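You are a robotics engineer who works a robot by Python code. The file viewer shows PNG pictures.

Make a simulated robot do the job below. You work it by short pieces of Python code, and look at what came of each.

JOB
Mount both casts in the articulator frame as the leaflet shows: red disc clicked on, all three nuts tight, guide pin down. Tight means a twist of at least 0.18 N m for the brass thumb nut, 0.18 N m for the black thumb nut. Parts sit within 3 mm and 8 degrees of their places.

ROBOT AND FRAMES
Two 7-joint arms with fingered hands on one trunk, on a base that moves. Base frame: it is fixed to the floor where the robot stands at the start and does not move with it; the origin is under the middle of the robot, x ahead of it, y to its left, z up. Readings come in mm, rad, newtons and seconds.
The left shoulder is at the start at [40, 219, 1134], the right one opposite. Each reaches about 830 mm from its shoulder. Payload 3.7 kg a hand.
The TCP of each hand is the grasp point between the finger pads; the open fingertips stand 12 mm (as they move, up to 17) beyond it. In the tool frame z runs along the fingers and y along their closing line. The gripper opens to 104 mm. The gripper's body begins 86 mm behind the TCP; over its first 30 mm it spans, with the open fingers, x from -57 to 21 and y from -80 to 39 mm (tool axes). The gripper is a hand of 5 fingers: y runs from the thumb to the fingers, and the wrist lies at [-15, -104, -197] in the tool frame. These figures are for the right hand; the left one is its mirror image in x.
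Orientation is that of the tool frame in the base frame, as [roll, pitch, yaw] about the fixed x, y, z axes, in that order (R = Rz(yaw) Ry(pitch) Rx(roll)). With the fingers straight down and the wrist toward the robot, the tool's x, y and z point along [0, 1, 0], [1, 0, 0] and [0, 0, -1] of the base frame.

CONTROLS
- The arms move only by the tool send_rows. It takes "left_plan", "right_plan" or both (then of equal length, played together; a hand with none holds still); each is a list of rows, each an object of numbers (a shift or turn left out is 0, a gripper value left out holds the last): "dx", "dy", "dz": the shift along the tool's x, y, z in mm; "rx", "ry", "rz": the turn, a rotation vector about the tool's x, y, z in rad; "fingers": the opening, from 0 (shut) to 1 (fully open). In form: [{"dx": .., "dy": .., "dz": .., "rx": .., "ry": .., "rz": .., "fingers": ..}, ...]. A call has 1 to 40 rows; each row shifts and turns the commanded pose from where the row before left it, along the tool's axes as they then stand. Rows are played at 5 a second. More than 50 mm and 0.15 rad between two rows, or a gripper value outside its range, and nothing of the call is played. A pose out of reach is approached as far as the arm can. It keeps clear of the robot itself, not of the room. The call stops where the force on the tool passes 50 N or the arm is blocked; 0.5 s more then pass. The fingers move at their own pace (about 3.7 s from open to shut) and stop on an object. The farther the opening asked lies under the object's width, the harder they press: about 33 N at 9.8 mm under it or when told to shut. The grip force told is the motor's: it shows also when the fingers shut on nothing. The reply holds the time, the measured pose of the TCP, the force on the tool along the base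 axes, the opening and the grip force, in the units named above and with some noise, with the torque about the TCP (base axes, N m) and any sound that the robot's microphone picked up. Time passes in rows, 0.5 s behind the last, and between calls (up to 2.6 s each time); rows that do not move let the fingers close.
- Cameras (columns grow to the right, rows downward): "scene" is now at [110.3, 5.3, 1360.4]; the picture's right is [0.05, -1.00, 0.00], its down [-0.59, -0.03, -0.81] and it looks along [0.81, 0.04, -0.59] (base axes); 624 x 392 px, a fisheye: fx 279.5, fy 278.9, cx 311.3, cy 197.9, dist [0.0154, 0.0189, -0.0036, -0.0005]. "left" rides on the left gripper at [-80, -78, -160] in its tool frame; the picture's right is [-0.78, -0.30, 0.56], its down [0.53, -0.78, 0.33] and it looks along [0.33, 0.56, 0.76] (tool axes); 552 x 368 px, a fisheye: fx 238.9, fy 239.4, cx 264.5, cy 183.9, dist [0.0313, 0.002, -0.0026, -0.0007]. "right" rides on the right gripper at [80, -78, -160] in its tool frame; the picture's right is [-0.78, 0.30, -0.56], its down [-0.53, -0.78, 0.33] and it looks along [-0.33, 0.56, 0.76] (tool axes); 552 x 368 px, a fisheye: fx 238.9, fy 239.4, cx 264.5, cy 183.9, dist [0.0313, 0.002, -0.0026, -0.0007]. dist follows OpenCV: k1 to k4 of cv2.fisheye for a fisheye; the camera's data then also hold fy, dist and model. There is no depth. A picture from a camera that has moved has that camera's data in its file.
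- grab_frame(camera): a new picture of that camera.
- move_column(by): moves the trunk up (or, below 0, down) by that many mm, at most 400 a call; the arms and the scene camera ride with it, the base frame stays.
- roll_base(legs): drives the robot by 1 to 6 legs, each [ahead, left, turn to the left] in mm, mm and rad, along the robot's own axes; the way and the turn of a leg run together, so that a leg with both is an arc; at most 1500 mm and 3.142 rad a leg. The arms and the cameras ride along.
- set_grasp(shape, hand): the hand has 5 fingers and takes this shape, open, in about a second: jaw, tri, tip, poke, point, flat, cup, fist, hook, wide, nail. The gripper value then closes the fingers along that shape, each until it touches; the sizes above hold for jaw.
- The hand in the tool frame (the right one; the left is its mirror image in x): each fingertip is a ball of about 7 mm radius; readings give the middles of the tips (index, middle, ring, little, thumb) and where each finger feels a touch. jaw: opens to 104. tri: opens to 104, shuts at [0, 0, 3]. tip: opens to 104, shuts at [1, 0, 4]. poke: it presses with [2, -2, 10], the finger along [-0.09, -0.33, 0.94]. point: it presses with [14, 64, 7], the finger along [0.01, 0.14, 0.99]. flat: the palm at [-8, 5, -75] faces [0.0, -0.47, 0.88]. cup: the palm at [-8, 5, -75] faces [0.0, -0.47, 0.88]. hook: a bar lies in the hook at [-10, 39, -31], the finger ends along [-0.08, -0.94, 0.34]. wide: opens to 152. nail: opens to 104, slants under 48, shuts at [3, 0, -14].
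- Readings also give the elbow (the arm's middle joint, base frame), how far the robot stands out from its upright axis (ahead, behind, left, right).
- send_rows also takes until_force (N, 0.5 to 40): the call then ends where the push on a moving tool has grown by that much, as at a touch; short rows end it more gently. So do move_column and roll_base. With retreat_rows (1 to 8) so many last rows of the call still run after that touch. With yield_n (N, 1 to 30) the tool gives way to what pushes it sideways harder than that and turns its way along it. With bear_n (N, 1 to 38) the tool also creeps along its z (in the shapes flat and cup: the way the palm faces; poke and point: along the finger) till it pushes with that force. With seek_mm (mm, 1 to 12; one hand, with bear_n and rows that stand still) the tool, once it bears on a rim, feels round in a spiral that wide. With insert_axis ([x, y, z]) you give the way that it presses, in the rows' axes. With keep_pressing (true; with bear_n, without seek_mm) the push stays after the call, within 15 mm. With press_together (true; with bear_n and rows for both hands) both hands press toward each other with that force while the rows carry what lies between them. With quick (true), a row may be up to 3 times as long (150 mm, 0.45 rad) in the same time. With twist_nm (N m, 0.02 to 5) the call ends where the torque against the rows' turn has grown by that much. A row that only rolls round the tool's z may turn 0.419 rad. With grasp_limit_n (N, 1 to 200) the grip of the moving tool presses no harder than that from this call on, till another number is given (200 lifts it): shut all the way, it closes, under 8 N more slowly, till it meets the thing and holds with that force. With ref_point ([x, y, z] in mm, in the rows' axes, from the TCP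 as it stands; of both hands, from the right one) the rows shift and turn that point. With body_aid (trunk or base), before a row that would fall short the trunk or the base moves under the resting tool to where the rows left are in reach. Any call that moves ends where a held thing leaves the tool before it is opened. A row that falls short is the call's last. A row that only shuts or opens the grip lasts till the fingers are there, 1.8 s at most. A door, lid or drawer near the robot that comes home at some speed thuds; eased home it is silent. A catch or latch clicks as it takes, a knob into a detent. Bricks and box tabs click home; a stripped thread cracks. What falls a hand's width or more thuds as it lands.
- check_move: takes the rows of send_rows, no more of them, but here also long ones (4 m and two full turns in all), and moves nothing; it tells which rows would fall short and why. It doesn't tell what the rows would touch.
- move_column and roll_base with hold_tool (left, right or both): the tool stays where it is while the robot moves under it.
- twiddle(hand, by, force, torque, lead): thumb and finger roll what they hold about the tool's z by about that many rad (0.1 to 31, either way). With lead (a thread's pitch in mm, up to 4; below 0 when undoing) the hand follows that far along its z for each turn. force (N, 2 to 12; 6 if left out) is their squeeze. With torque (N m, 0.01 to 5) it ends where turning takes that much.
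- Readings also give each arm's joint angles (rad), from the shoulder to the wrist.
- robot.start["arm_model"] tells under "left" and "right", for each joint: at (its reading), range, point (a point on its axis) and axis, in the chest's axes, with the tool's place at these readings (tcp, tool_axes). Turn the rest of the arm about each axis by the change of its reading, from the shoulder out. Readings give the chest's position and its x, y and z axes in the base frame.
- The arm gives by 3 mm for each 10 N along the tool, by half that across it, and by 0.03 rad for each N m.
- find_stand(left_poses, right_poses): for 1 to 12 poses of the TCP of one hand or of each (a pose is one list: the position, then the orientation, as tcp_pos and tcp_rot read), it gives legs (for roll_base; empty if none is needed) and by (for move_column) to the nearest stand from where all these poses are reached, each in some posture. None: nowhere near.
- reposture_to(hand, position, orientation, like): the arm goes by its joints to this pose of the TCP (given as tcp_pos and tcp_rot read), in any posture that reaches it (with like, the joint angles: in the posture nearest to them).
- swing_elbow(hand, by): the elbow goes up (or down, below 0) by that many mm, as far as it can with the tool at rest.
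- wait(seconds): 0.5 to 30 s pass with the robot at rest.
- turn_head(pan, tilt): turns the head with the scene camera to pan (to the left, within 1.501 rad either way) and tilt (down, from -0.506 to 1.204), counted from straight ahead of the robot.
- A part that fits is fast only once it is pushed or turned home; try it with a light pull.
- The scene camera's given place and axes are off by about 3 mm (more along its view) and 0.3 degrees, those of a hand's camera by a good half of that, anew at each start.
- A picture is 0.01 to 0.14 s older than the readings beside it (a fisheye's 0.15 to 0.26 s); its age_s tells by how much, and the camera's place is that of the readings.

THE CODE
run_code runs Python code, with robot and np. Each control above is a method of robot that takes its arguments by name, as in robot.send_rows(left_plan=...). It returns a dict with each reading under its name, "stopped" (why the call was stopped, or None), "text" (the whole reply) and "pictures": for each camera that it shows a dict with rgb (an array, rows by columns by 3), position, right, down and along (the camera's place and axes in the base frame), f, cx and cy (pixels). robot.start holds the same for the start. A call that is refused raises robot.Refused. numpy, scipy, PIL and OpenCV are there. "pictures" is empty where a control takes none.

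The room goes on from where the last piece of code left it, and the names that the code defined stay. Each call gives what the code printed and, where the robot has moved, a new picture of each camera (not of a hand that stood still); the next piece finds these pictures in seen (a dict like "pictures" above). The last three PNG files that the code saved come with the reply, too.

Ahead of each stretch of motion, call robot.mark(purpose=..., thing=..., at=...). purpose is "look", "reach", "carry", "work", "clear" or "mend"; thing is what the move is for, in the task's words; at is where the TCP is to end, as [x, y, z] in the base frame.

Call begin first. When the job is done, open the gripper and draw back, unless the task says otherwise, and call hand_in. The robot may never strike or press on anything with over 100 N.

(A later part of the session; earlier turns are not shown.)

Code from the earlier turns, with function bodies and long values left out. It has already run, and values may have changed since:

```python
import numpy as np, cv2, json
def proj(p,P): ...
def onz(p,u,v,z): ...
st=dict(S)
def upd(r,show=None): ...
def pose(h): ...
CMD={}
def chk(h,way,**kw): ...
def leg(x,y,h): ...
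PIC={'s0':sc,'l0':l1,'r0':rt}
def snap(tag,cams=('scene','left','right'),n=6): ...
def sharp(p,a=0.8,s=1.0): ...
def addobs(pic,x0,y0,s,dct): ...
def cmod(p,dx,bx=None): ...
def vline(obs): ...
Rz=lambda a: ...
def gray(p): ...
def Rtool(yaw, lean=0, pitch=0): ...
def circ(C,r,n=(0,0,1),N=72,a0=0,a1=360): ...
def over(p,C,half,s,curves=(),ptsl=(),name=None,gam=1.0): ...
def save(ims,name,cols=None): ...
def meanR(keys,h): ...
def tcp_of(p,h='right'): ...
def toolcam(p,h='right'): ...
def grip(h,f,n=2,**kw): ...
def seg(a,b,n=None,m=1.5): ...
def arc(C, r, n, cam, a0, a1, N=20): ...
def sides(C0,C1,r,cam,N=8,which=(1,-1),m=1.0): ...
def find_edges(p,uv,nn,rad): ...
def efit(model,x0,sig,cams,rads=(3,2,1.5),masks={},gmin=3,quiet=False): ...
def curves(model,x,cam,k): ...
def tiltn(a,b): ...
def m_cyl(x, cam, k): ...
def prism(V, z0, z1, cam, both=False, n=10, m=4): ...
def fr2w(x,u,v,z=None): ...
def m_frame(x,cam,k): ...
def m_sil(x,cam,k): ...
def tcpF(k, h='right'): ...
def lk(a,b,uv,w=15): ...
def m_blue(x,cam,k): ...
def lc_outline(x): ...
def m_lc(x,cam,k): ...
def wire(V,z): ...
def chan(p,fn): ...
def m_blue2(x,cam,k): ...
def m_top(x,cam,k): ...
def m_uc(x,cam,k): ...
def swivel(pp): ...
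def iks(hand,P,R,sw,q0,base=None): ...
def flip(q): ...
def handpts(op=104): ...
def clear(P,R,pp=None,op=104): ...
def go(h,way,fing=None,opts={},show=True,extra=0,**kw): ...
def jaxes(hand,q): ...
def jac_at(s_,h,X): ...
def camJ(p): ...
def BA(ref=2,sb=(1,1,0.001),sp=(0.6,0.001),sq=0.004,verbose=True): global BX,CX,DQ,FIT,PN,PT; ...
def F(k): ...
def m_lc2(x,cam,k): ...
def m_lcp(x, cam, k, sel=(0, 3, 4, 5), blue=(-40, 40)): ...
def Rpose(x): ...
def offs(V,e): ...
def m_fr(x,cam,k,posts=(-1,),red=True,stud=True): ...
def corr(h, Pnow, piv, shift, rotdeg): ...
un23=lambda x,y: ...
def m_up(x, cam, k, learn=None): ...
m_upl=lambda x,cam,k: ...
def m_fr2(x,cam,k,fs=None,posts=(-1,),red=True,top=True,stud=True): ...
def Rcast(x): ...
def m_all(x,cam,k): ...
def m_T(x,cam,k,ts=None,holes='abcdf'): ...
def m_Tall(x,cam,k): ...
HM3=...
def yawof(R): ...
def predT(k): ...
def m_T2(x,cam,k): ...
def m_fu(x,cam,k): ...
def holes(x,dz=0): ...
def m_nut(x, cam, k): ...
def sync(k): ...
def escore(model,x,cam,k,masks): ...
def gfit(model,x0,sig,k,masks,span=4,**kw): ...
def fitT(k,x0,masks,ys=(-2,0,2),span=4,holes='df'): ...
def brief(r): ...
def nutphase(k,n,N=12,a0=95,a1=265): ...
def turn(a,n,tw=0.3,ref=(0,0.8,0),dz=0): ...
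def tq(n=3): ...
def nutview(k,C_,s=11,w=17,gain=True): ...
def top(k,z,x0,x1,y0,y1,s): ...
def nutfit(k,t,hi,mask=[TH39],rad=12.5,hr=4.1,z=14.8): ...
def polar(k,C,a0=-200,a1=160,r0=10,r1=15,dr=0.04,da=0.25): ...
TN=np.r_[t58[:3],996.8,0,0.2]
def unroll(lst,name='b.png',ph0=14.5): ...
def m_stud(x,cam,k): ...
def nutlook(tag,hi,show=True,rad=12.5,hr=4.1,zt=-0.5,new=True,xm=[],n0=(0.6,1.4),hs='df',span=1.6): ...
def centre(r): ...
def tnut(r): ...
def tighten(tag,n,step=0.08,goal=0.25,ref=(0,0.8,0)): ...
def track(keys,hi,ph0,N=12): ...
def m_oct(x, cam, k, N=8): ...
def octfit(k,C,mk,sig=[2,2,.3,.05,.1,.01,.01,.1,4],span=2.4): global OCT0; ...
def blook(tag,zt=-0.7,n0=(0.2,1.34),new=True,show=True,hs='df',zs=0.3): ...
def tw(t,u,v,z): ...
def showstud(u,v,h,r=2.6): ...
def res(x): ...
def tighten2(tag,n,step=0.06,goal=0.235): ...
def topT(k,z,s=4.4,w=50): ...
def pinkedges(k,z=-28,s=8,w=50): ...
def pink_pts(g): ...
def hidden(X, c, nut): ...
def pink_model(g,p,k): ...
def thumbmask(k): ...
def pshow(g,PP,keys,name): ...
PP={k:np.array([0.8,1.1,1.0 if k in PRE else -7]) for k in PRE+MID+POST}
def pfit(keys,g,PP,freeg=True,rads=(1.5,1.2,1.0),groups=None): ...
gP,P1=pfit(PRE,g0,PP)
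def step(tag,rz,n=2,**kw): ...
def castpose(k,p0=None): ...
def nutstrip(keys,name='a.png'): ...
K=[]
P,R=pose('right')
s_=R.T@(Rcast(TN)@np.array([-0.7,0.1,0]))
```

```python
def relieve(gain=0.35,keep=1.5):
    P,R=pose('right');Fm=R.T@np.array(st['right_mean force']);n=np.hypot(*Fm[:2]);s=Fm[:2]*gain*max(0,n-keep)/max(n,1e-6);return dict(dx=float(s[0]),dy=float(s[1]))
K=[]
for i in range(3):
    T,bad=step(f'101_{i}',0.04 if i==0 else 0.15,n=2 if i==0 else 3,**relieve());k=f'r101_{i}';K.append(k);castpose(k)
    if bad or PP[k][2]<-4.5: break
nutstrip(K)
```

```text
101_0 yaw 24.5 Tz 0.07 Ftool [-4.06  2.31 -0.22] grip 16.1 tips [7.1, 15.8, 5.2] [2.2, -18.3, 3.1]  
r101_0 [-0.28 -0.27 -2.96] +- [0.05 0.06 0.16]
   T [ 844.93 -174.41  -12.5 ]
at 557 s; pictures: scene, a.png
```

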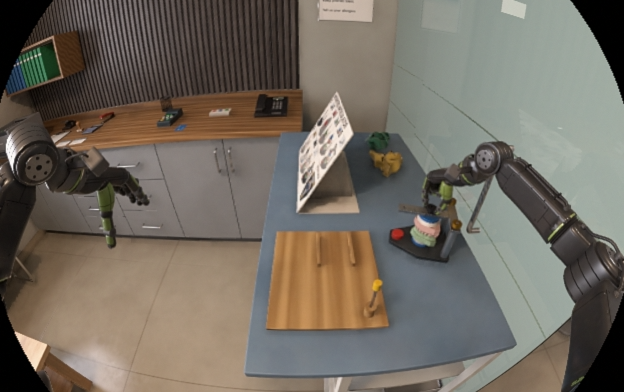

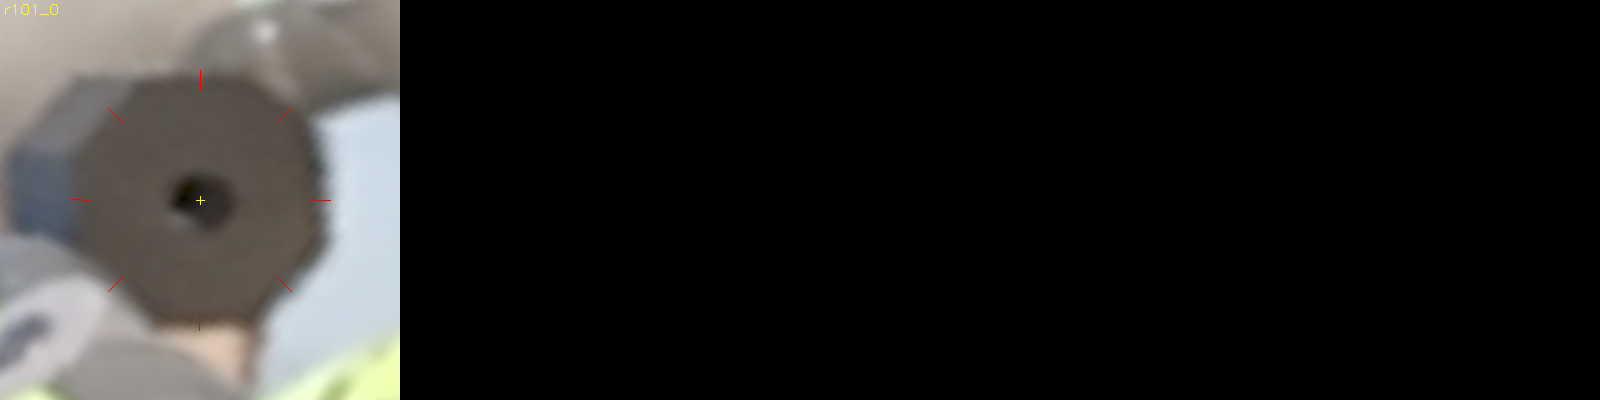

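```python
r=brief(upd(robot.send_rows(right_plan=[{'fingers':0.33},{'rz':-0.07},{'rz':-0.07},{},{},{}])))
t102,b102=blook('102',zt=-1.5,zs=0.5,n0=(0,1.5));castpose('r102');nutstrip(['r101_0','r102'],'b.png')
```

```text
t 559.6 P [ 844.1 -172.1 1010.7] yaw 32.6 F [0.3, -0.07, 0.28] Tq [-0.01, 0.01, -0.04] open 34.4 grip 0.1 
   tips [-0.1, 25.6, 4.7] [-8.3, -3.5, -47.9] [0.8, -24.8, 2.8] touch [] 
T [ 844.61 -174.04  -12.46  995.79   -0.08   -0.1 ] TCP [ 844.06 -173.73 1009.38] 
TCP-hole [-0.55  0.31 13.59] hole in tool [-0.56  0.18 13.59] 
nut in tool [-0.34 -0.18 -1.52] tilt [ 0.67 -0.  ] phase 4.4 rel 16.9 nut-hole [-0.53 -0.08 15.11]
r102 [-0.23 -0.31 -2.98] +- [0.05 0.07 0.18]
   T [ 844.61 -174.04  -12.46]
at 560 s; pictures: scene, right, a.png, b.png
```

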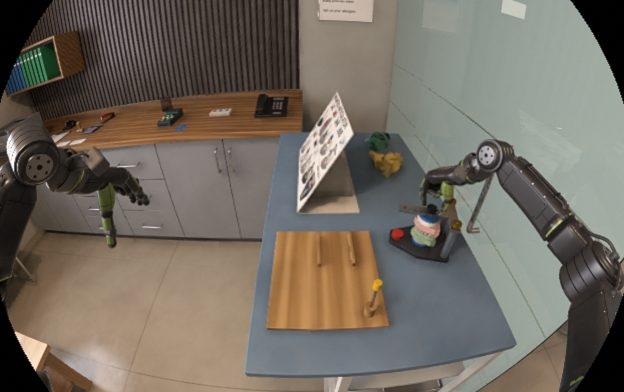

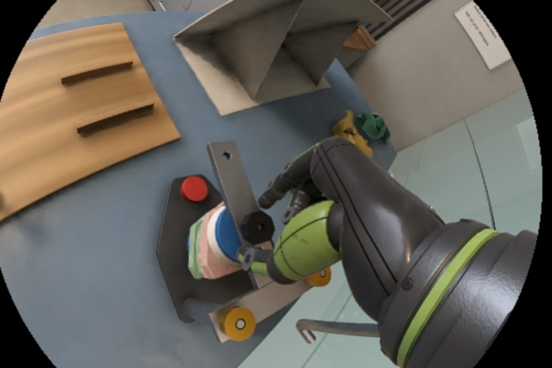

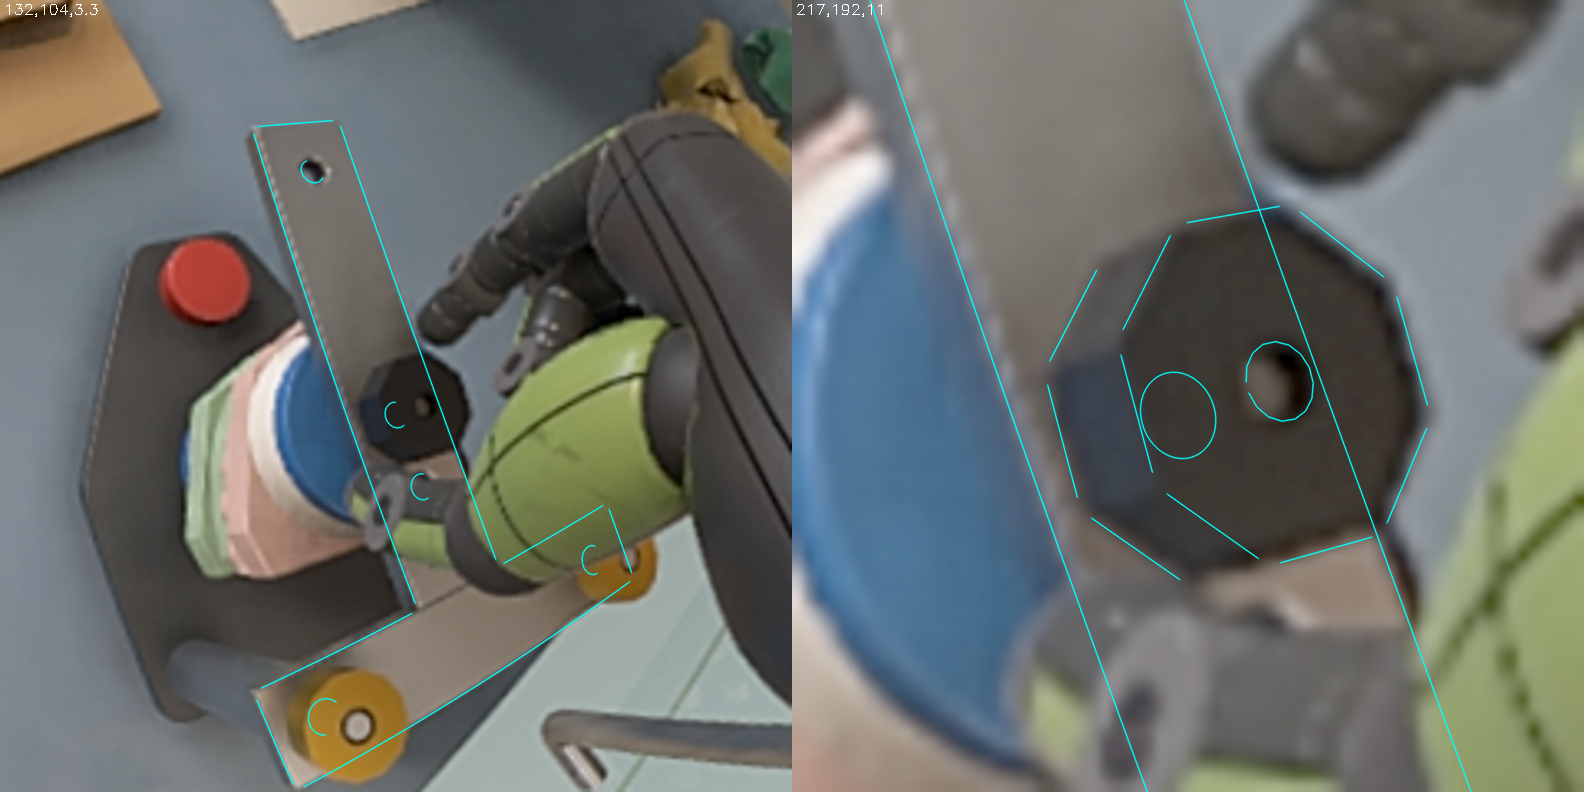

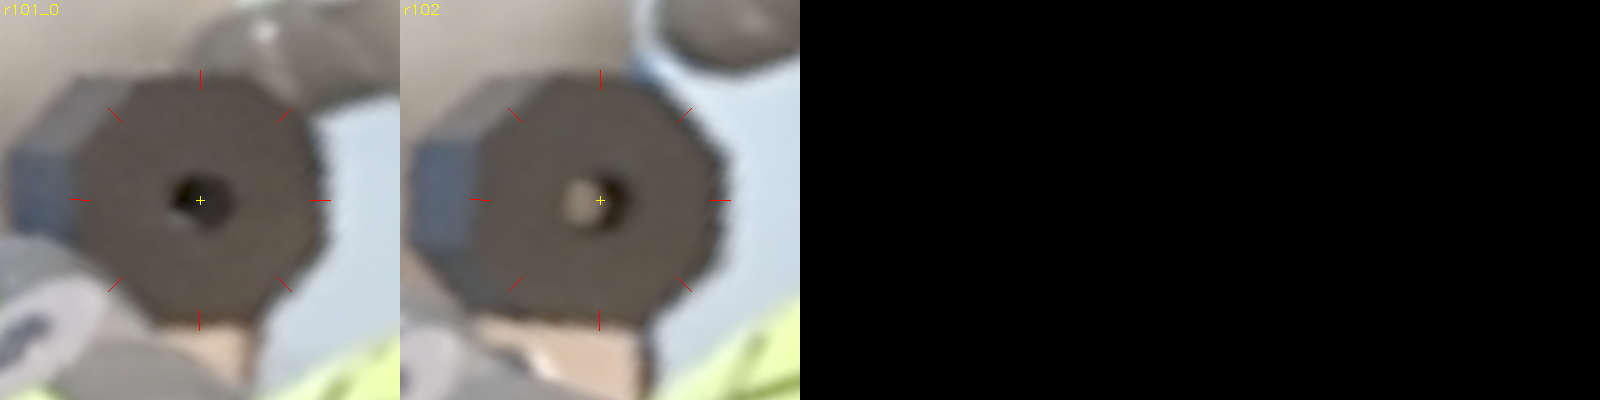

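```python
r=brief(upd(robot.send_rows(right_plan=[{'dx':-0.5,'dy':-1.2,'rz':0.09},{'fingers':0.12},{},{}],grasp_limit_n=16)))
K=[];last=0
for i in range(9):
    T,bad=step(f'103_{i}',0.16 if last<0.1 else 0.09,n=4 if last<0.1 else 3,**relieve(0.3,1.5));k=f'r103_{i}';K.append(k)
    if bad or (T+last)/2>0.24: break
    last=T
for k in K: castpose(k)
nutstrip(K)
```

```text
t 561.5 P [ 843.3 -173.7 1009.3] yaw 27.3 F [0.97, 0.08, -0.21] Tq [0.03, 0.01, 0.0] open 23.1 grip 15.5 
   tips [-1.0, 16.5, 3.1] [-10.0, -4.1, -56.1] [0.1, -16.8, 1.8] touch [[0.0, 12.9, 3.2], [0.5, -11.7, 2.6]] 
103_0 yaw 18.7 Tz 0.02 Ftool [ 0.53  0.15 -0.16] grip 16.1 tips [-1.0, 16.5, 3.1] [-1.1, -18.1, 2.5]  
103_1 yaw 9.3 Tz 0.02 Ftool [ 0.98  0.29 -0.1 ] grip 15.5 tips [1.4, 17.6, 4.0] [0.5, -19.0, 1.5]  
103_2 yaw 0.2 Tz 0.07 Ftool [-0.99  1.17 -0.45] grip 16.3 tips [1.4, 17.6, 4.0] [-1.4, -17.8, 1.6]  
103_3 yaw -9.0 Tz 0.11 Ftool [-0.43  2.8  -0.11] grip 15.6 tips [0.5, 15.9, 3.3] [0.6, -18.7, 1.9]  
103_4 yaw -14.1 Tz 0.15 Ftool [-1.09  1.77 -0.37] grip 16.5 tips [0.5, 15.9, 3.3] [0.6, -18.7, 1.9]  
103_5 yaw -19.3 Tz 0.18 Ftool [-0.3  -0.07 -0.53] grip 16.1 tips [0.5, 15.9, 3.3] [-0.4, -17.9, 2.3]  
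103_6 yaw -24.4 Tz 0.18 Ftool [ 1.42  0.68 -0.29] grip 15.5 tips [0.5, 15.9, 3.3] [-0.8, -17.6, 2.0]  
103_7 yaw -29.3 Tz 0.18 Ftool [ 2.01  1.83 -0.32] grip 15.7 tips [0.5, 15.9, 3.3] [-0.8, -17.6, 2.0]  
103_8 yaw -34.7 Tz 0.21 Ftool [ 1.6   0.5  -0.11] grip 15.9 tips [0.5, 15.9, 3.3] [-0.8, -17.6, 2.0]  
r103_0 [-0.21 -0.21 -2.64] +- [0.04 0.06 0.17]
   T [ 845.62 -173.67  -12.51]
r103_1 [-0.24 -0.37 -3.21] +- [0.05 0.07 0.19]
   T [ 845.6  -174.31  -12.59]
r103_2 [-0.31 -0.28 -3.4 ] +- [0.04 0.07 0.18]
   T [ 846.91 -173.29  -12.58]
r103_3 [-0.46 -0.4  -3.16] +- [0.05 0.07 0.18]
   T [ 846.27 -174.3   -12.55]
r103_4 [-0.49 -0.94 -2.6 ] +- [0.05 0.09 0.2 ]
   T [ 846.55 -173.46  -12.84]
r103_5 [-0.6  -0.45 -2.79] +- [0.05 0.08 0.17]
   T [ 846.64 -175.68  -12.8 ]
r103_6 [-0.46 -0.56 -3.02] +- [0.05 0.09 0.18]
   T [ 846.65 -173.88  -12.41]
r103_7 [-0.54 -0.99 -3.31] +- [0.05 0.09 0.21]
   T [ 845.98 -174.53  -12.52]
r103_8 [-0.43 -1.03 -2.86] +- [0.06 0.1  0.22]
   T [ 845.52 -173.55  -12.69]
at 573 s; pictures: scene, right, a.png
```

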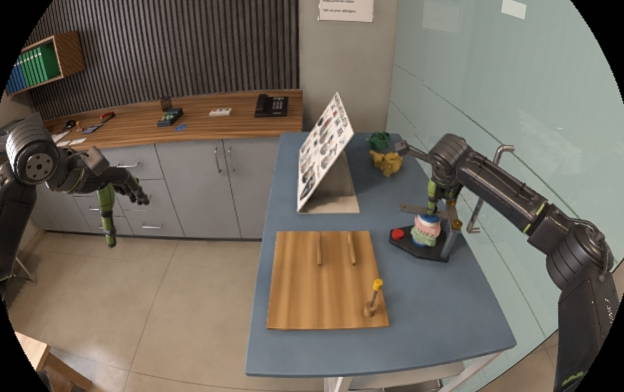

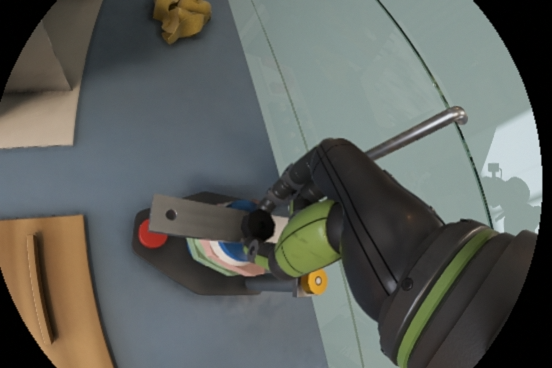

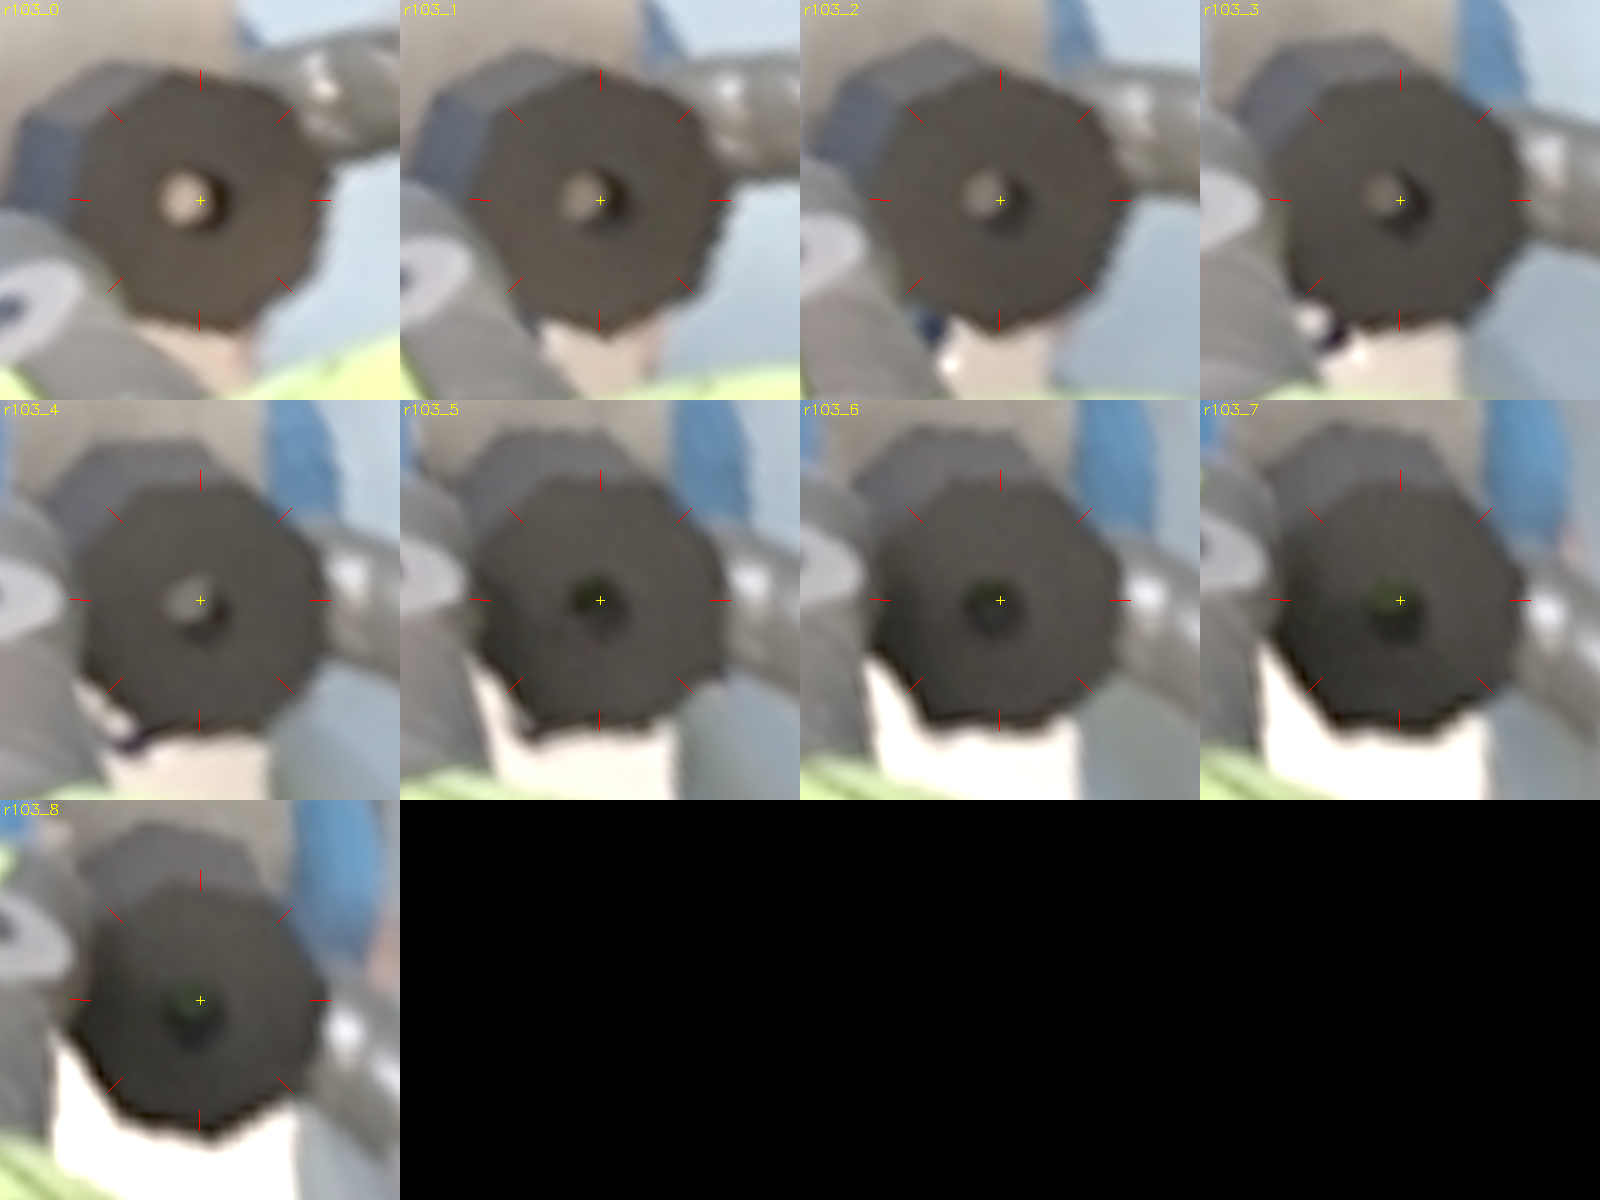

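```python
K=[];last=0.21
for i in range(4):
    T,bad=step(f'104_{i}',0.09,n=3,**relieve(0.3,1.5));k=f'r104_{i}';K.append(k)
    if bad or (T+last)/2>0.255: break
    last=T
for k in K: castpose(k)
nutstrip(K)
```

```text
104_0 yaw -39.4 Tz 0.24 Ftool [1.57 1.43 0.06] grip 15.3 tips [0.5, 15.9, 3.3] [-1.9, -19.0, 1.9]  
104_1 yaw -44.8 Tz 0.27 Ftool [ 0.06 -0.05 -0.19] grip 16.3 tips [0.5, 15.9, 3.3] [-0.6, -17.9, 1.7]  
104_2 yaw -50.1 Tz 0.3 Ftool [0.91 1.03 0.11] grip 16.2 tips [0.1, 17.2, 2.7] [0.0, -19.1, 1.7]  
r104_0 [-0.68 -0.79 -3.08] +- [0.08 0.12 0.26]
   T [ 845.7  -173.74  -12.13]
r104_1 [-0.78 -1.3  -3.53] +- [0.09 0.14 0.27]
   T [ 846.94 -175.96  -12.38]
r104_2 [-0.54 -1.13 -5.39] +- [0.11 0.18 0.42]
   T [ 846.72 -174.72  -12.35]
at 576 s; pictures: scene, right, a.png
```

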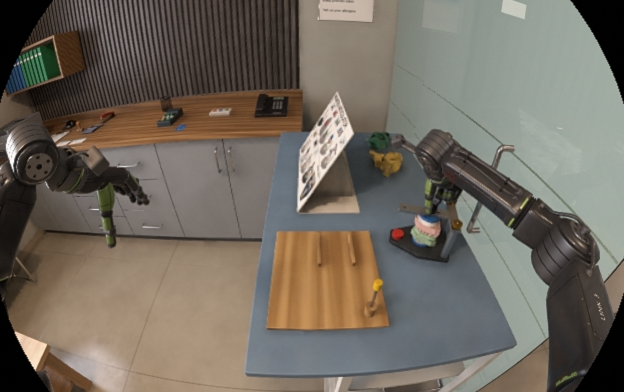

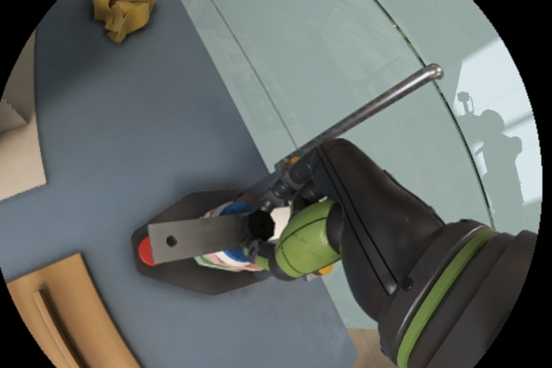

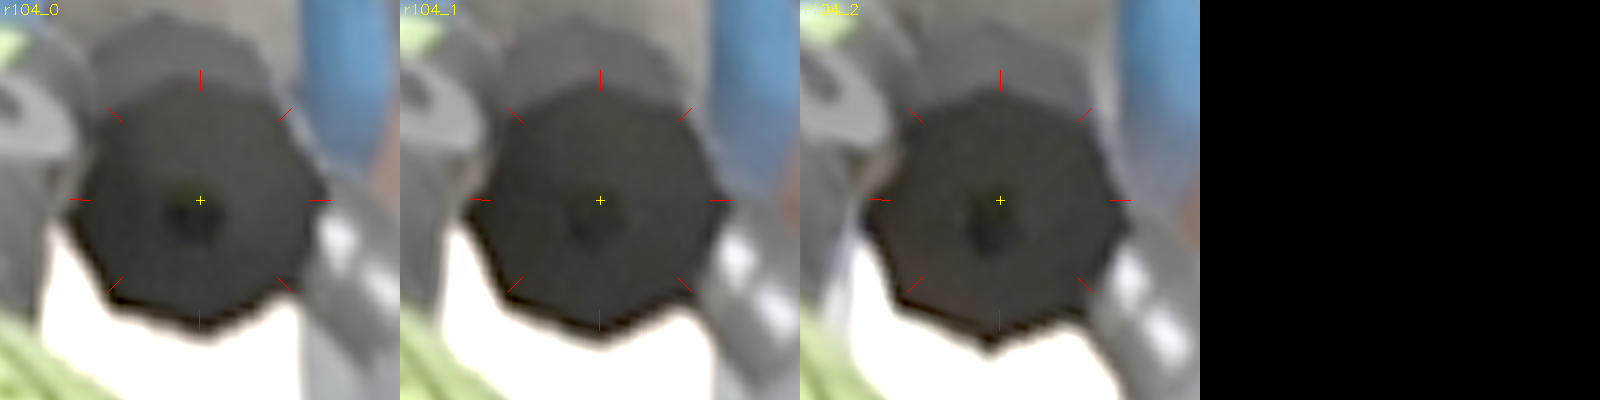

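```python
snap('105',('scene','left'))
print({k:v for k,v in PT.items() if 'pin' in k or 'hold' in k or 'knob' in k})
C=np.array([621.4,0.2,950])
good=[]
for k in PIC:
    try:
        c=F(k);uv=proj(c,np.array([C+[0,0,56],C-[0,0,60]]))
        if (np.abs(uv-[c['cx'],c['cy']])<[250,175]).all() and np.dot(C-c['position'],c['along'])>0: good.append((round(np.linalg.norm(C-c['position'])),k))
    except Exception as e: pass
print(sorted(good)[:24])
ks_=[k for _,k in sorted(good) if k[0]=='r'][:4]+['s105','r99']
save([over(F(k),C,int(24000/np.linalg.norm(C-F(k)['position'])),np.linalg.norm(C-F(k)['position'])/85,[circ(C+[0,0,54],8.5),circ(C+[0,0,32],8.5),circ(C-[0,0,32],3)],gam=0.8) for k in ks_],'a.png',3)
```

```text
{'pin top': array([ 621.8 ,    0.2 , 1003.47]), 'ucpin': array([665.78, 126.21, 943.58])}
[(137, 'r17'), (137, 'r18'), (168, 'r15'), (169, 'r16'), (196, 'r7'), (229, 'r6'), (246, 'r14'), (274, 'r24'), (275, 'r25'), (298, 'r23'), (420, 'l3'), (440, 'l1'), (440, 'r5'), (442, 'r4'), (455, 'l0'), (457, 'r0'), (478, 'r1'), (577, 's26'), (577, 's54'), (578, 's105'), (578, 's19'), (578, 's32'), (578, 's36'), (578, 's48')]
at 576 s; pictures: a.png
```

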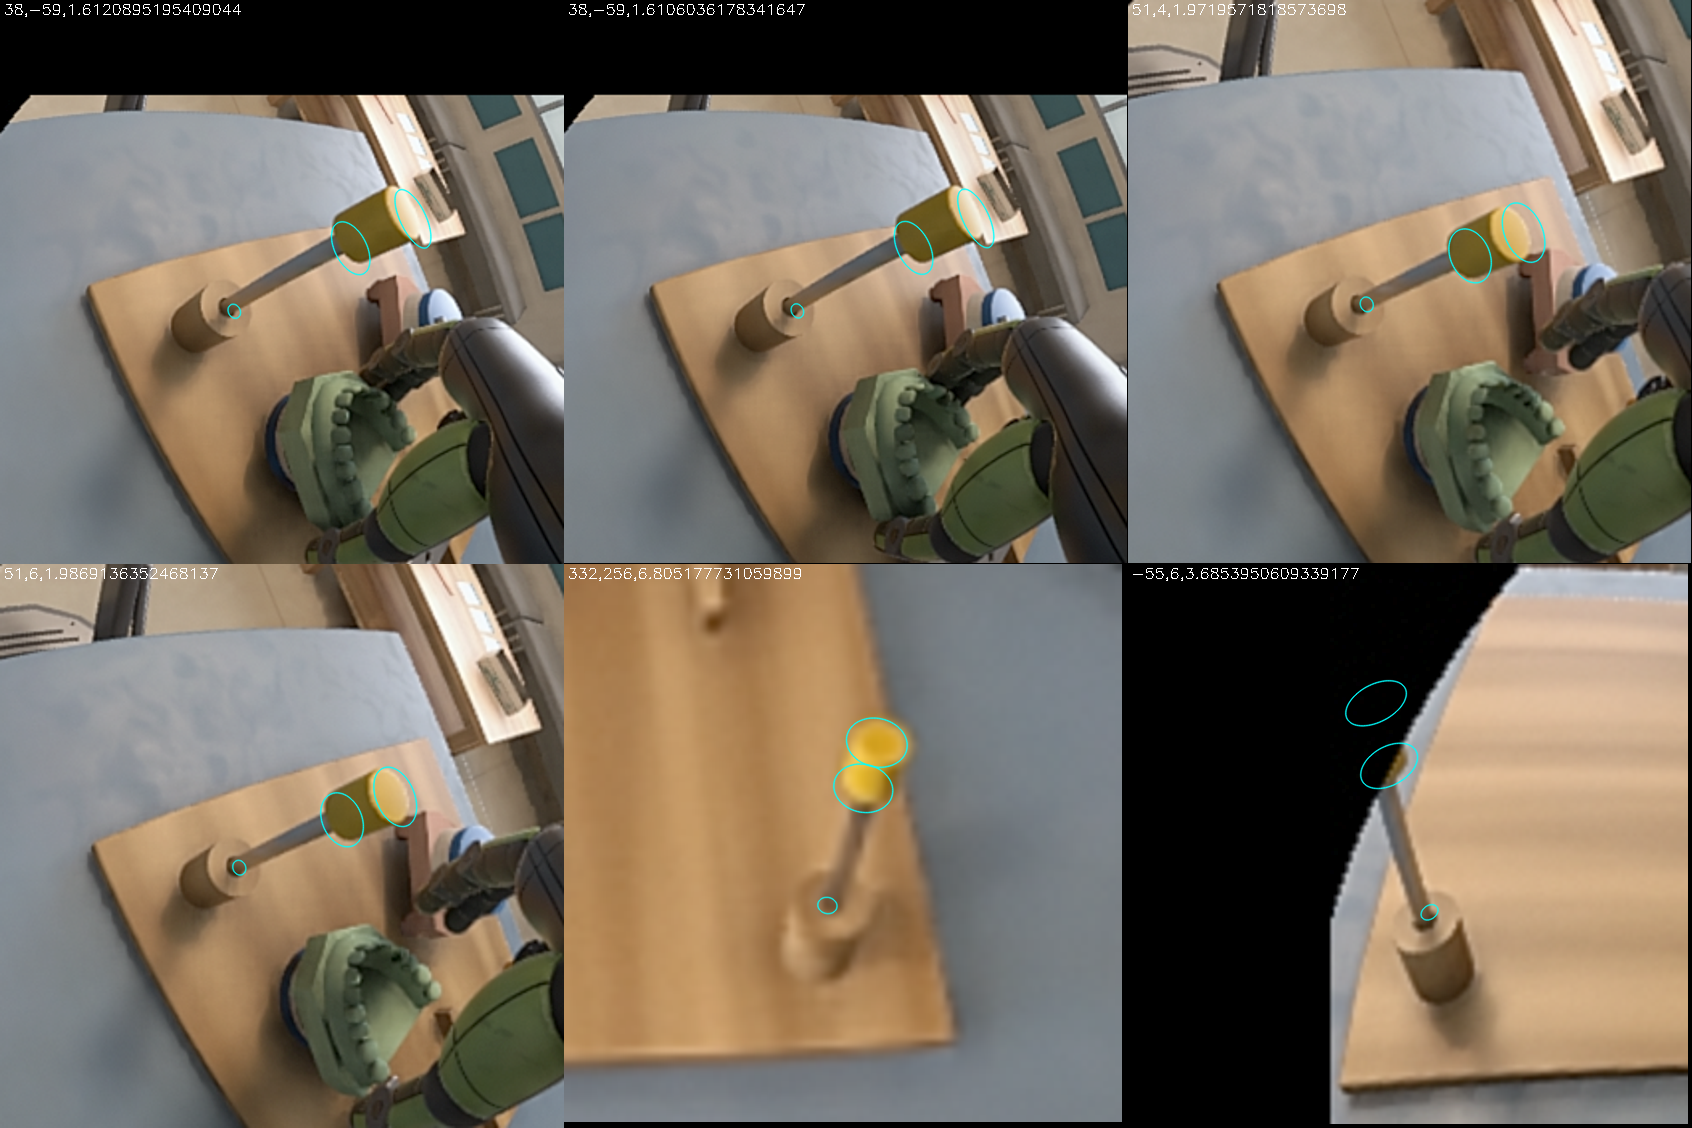

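```python
def m_pin(x,cam,k,L=80): # top centre, knob radius, knob height, tilts, shaft radius
    C=x[:3];n=tiltn(x[5],x[6]);return m_cyl(x[:7],cam,k)+sides(C-n*L,C-n*(x[4]+14),x[7],cam,16)
x0=np.r_[621,0,1001,8.3,18,0,0,2.8];KP=['r17','r15','r16','r7','r6','r14','r24','s105']
for k in KP:
    x=gfit(m_pin,x0,[2,2,2,.5,2,2,2,.5],k,[],span=3.2,quiet=True);print(k,x)
xp=efit(m_pin,x0,[3,3,3,.5,3,2,2,.5],{k:F(k) for k in KP},rads=(4,3,2))
save([over(F(k),C+[0,0,15],int(15000/np.linalg.norm(C-F(k)['position'])),np.linalg.norm(C-F(k)['position'])/68,curves(m_pin,xp,F(k),0),gam=0.8) for k in KP],'a.png',4)
```

```text
r17 [ 618.6     0.9  1001.63    8.14   18.63    0.04    0.22    3.29]
r15 [ 620.61   -1.43 1000.93    7.88   18.22    0.07   -0.65    3.23]
r16 [ 620.36    1.51 1001.01    8.05   18.83    0.06   -0.97    3.31]
r7 [ 621.27   -3.25 1001.5     8.66   18.04    0.47   -1.45    3.21]
r6 [ 624.75   -3.09 1002.      8.22   18.12    0.26    1.68    3.11]
r14 [ 616.8     3.39 1001.13    8.02   19.42    1.26   -1.71    3.21]
r24 [ 620.8     3.1  1000.16    7.23   18.01   -0.14   -1.54    3.21]
s105 [ 623.36   -1.82 1000.72    7.94   17.77   -0.36    0.72    3.02]
fit [ 620.58   -1.25 1003.15    7.9    17.92   -0.08    0.26    3.16] 
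 +- [0.05 0.08 0.06 0.04 0.1  0.07 0.14 0.04] med px 0.41 n 736
at 576 s; pictures: a.png
```

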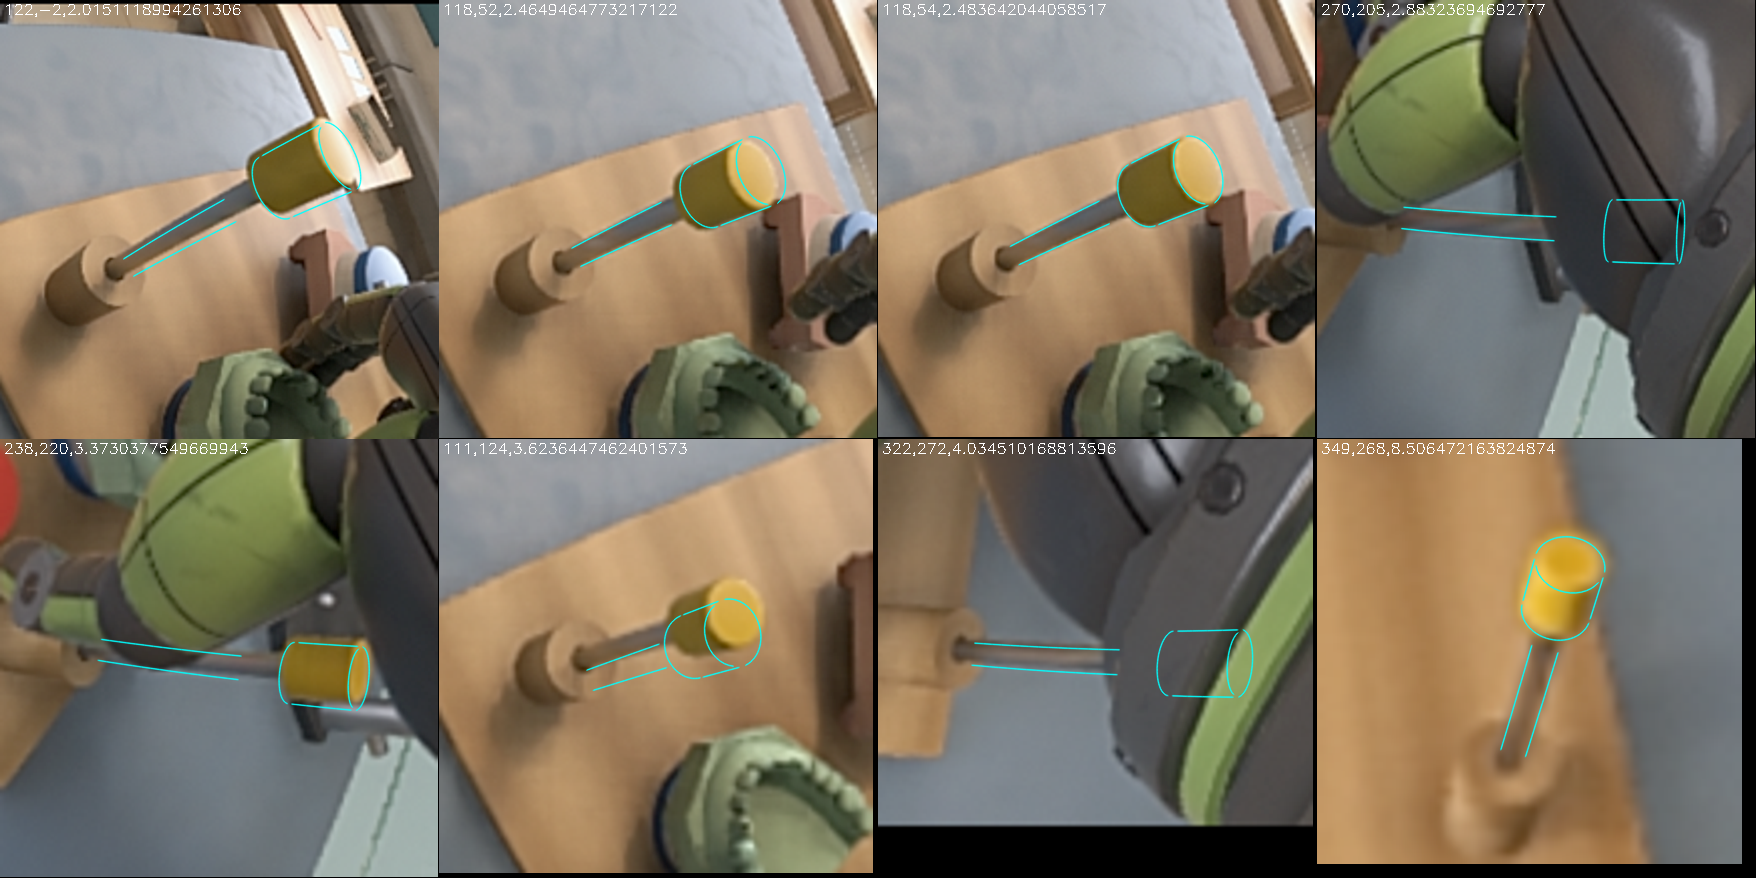

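```python
robot.mark(purpose='clear',thing='black thumb nut',at=[843,-172,1045])
r=brief(upd(robot.send_rows(right_plan=[{'fingers':0.34},{}])))
assert r['right_opening']>30
sync('r104_2');P,R=CMD['right'];Rp=Rtool(5);PK=np.array([621,-0.3,1003.])
robot.mark(purpose='reach',thing='guide pin',at=[621,0,997])
way=[(P+[0,0,22],R),(P+[-12,10,48],Rtool(-42)),(PK+[8,-6,55],Rp),(PK+[0,0,25],Rp)]
r=go('right',way,fing=0.32,v=24,w=0.1,blend=25,extra=3,show=False);brief(r);print(r['right_elbow'])
snap('106',('right','scene'));k='r106'
x106=gfit(m_pin,xp,[3,3,1.5,.05,.1,2,2,.1],k,[HM3],span=4)
P,R=tcpF(k);print(P,R.T@(x106[:3]-P))
save([over(F(k),PK-[0,0,15],55,7.5,curves(m_pin,x106,F(k),0),gam=0.8),over(F('s106'),np.r_[846,-160,955],46,9,[],gam=0.8)],'a.png')
```

```text
t 577.4 P [ 843.7 -172.8 1010.3] yaw -50.5 F [0.68, -0.13, 0.05] Tq [0.01, 0.0, 0.04] open 38.4 grip 0.0 
   tips [0.0, 25.0, 3.7] [-9.2, -3.7, -46.6] [0.0, -25.9, 2.1] touch [] 
17 rows; err [-1.   1.1 -0.8] [ 0.07 -0.14 -0.35] stopped: None
t 581.6 P [ 620.     0.8 1027.2] yaw 4.7 F [0.17, -0.01, 0.07] Tq [0.0, 0.03, -0.02] open 33.3 grip 0.1 
   tips [0.1, 23.2, 4.1] [-9.2, -3.7, -46.6] [0.0, -23.5, 3.0] touch [] 
[484.9, -309.2, 1171.3]
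fit [ 620.57   -1.38 1003.71    7.92   17.91   -2.22    2.19    3.19] 
 +- [0.53 0.47 1.09 0.04 0.1  0.58 0.52 0.08] med px 0.08 n 117
[ 620.84    0.18 1027.34] [-1.5  -0.41 23.63]
at 582 s; pictures: scene, right, a.png
```

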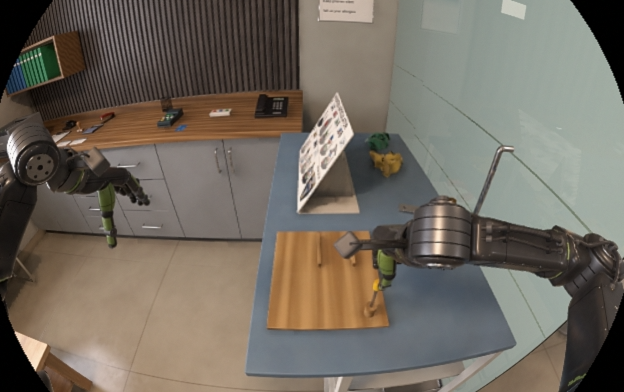

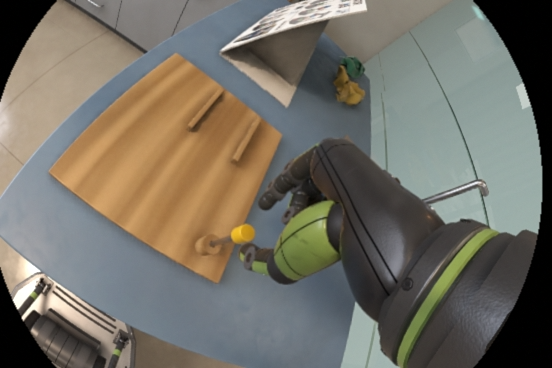

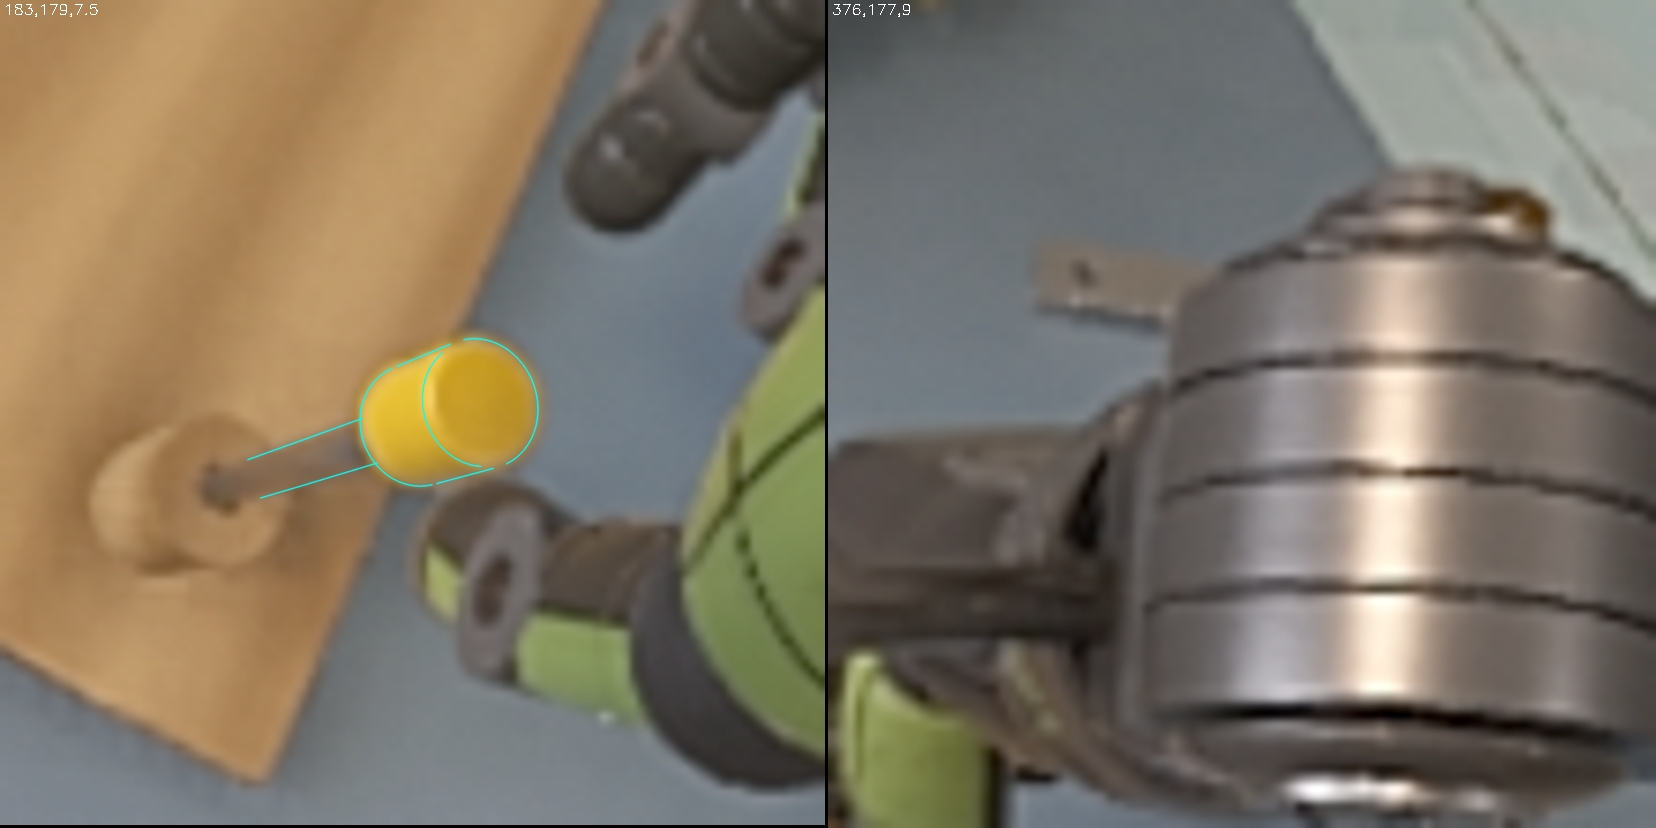

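```python
print([onz(F(k),218.5/7.5-.5+183,487.5/7.5-.5+179,z) for z in(912,914,916)])
CMD['right']=(P,Rp);Pn=x106[:3]-Rp@[0.2,1.1,-5.5]
r=go('right',[(Pn,Rp)],fing=0.26,v=7,opts=dict(until_force=3.5),extra=3,show=False);brief(r)
snap('107',('right','scene'));k='r107'
TP=[(238,256),(239,245),(248,239),(262,241),(272,244),(277,232),(290,218),(300,290),(236,275)]
x107=gfit(m_pin,x106,[3,3,1.5,.05,.1,2,2,.1],k,[TP],span=2.4)
P,R=tcpF(k);nt=R.T@(x107[:3]-P);print(P,nt)
save([over(F(k),PK-[0,0,25],55,7.5,curves(m_pin,x107,F(k),0),gam=0.8),over(F('s107'),PK-[0,0,30],46,9,curves(m_pin,x107,F('s107'),0),gam=0.8)],'a.png')
```

```text
[array([623.22,  -3.51, 912.  ]), array([622.58,  -2.95, 914.  ]), array([621.94,  -2.39, 916.  ])]
6 rows; err [-0.39  0.28 -0.51] [ 0.18 -0.13 -0.35] stopped: None
t 583.7 P [619.1  -1.4 997.7] yaw 4.7 F [0.09, -0.09, -0.03] Tq [0.02, 0.03, 0.03] open 25.8 grip 0.0 
   tips [-0.5, 20.0, 3.5] [-9.2, -3.7, -46.6] [0.7, -21.3, 2.7] touch [] 
fit [ 620.6    -0.38 1003.72    7.92   17.91   -2.98    2.76    3.2 ] 
 +- [0.56 0.47 0.97 0.04 0.1  0.61 0.51 0.08] med px 0.11 n 117
[619.49  -1.53 998.29] [ 1.05  1.22 -5.42]
at 584 s; pictures: scene, right, a.png
```

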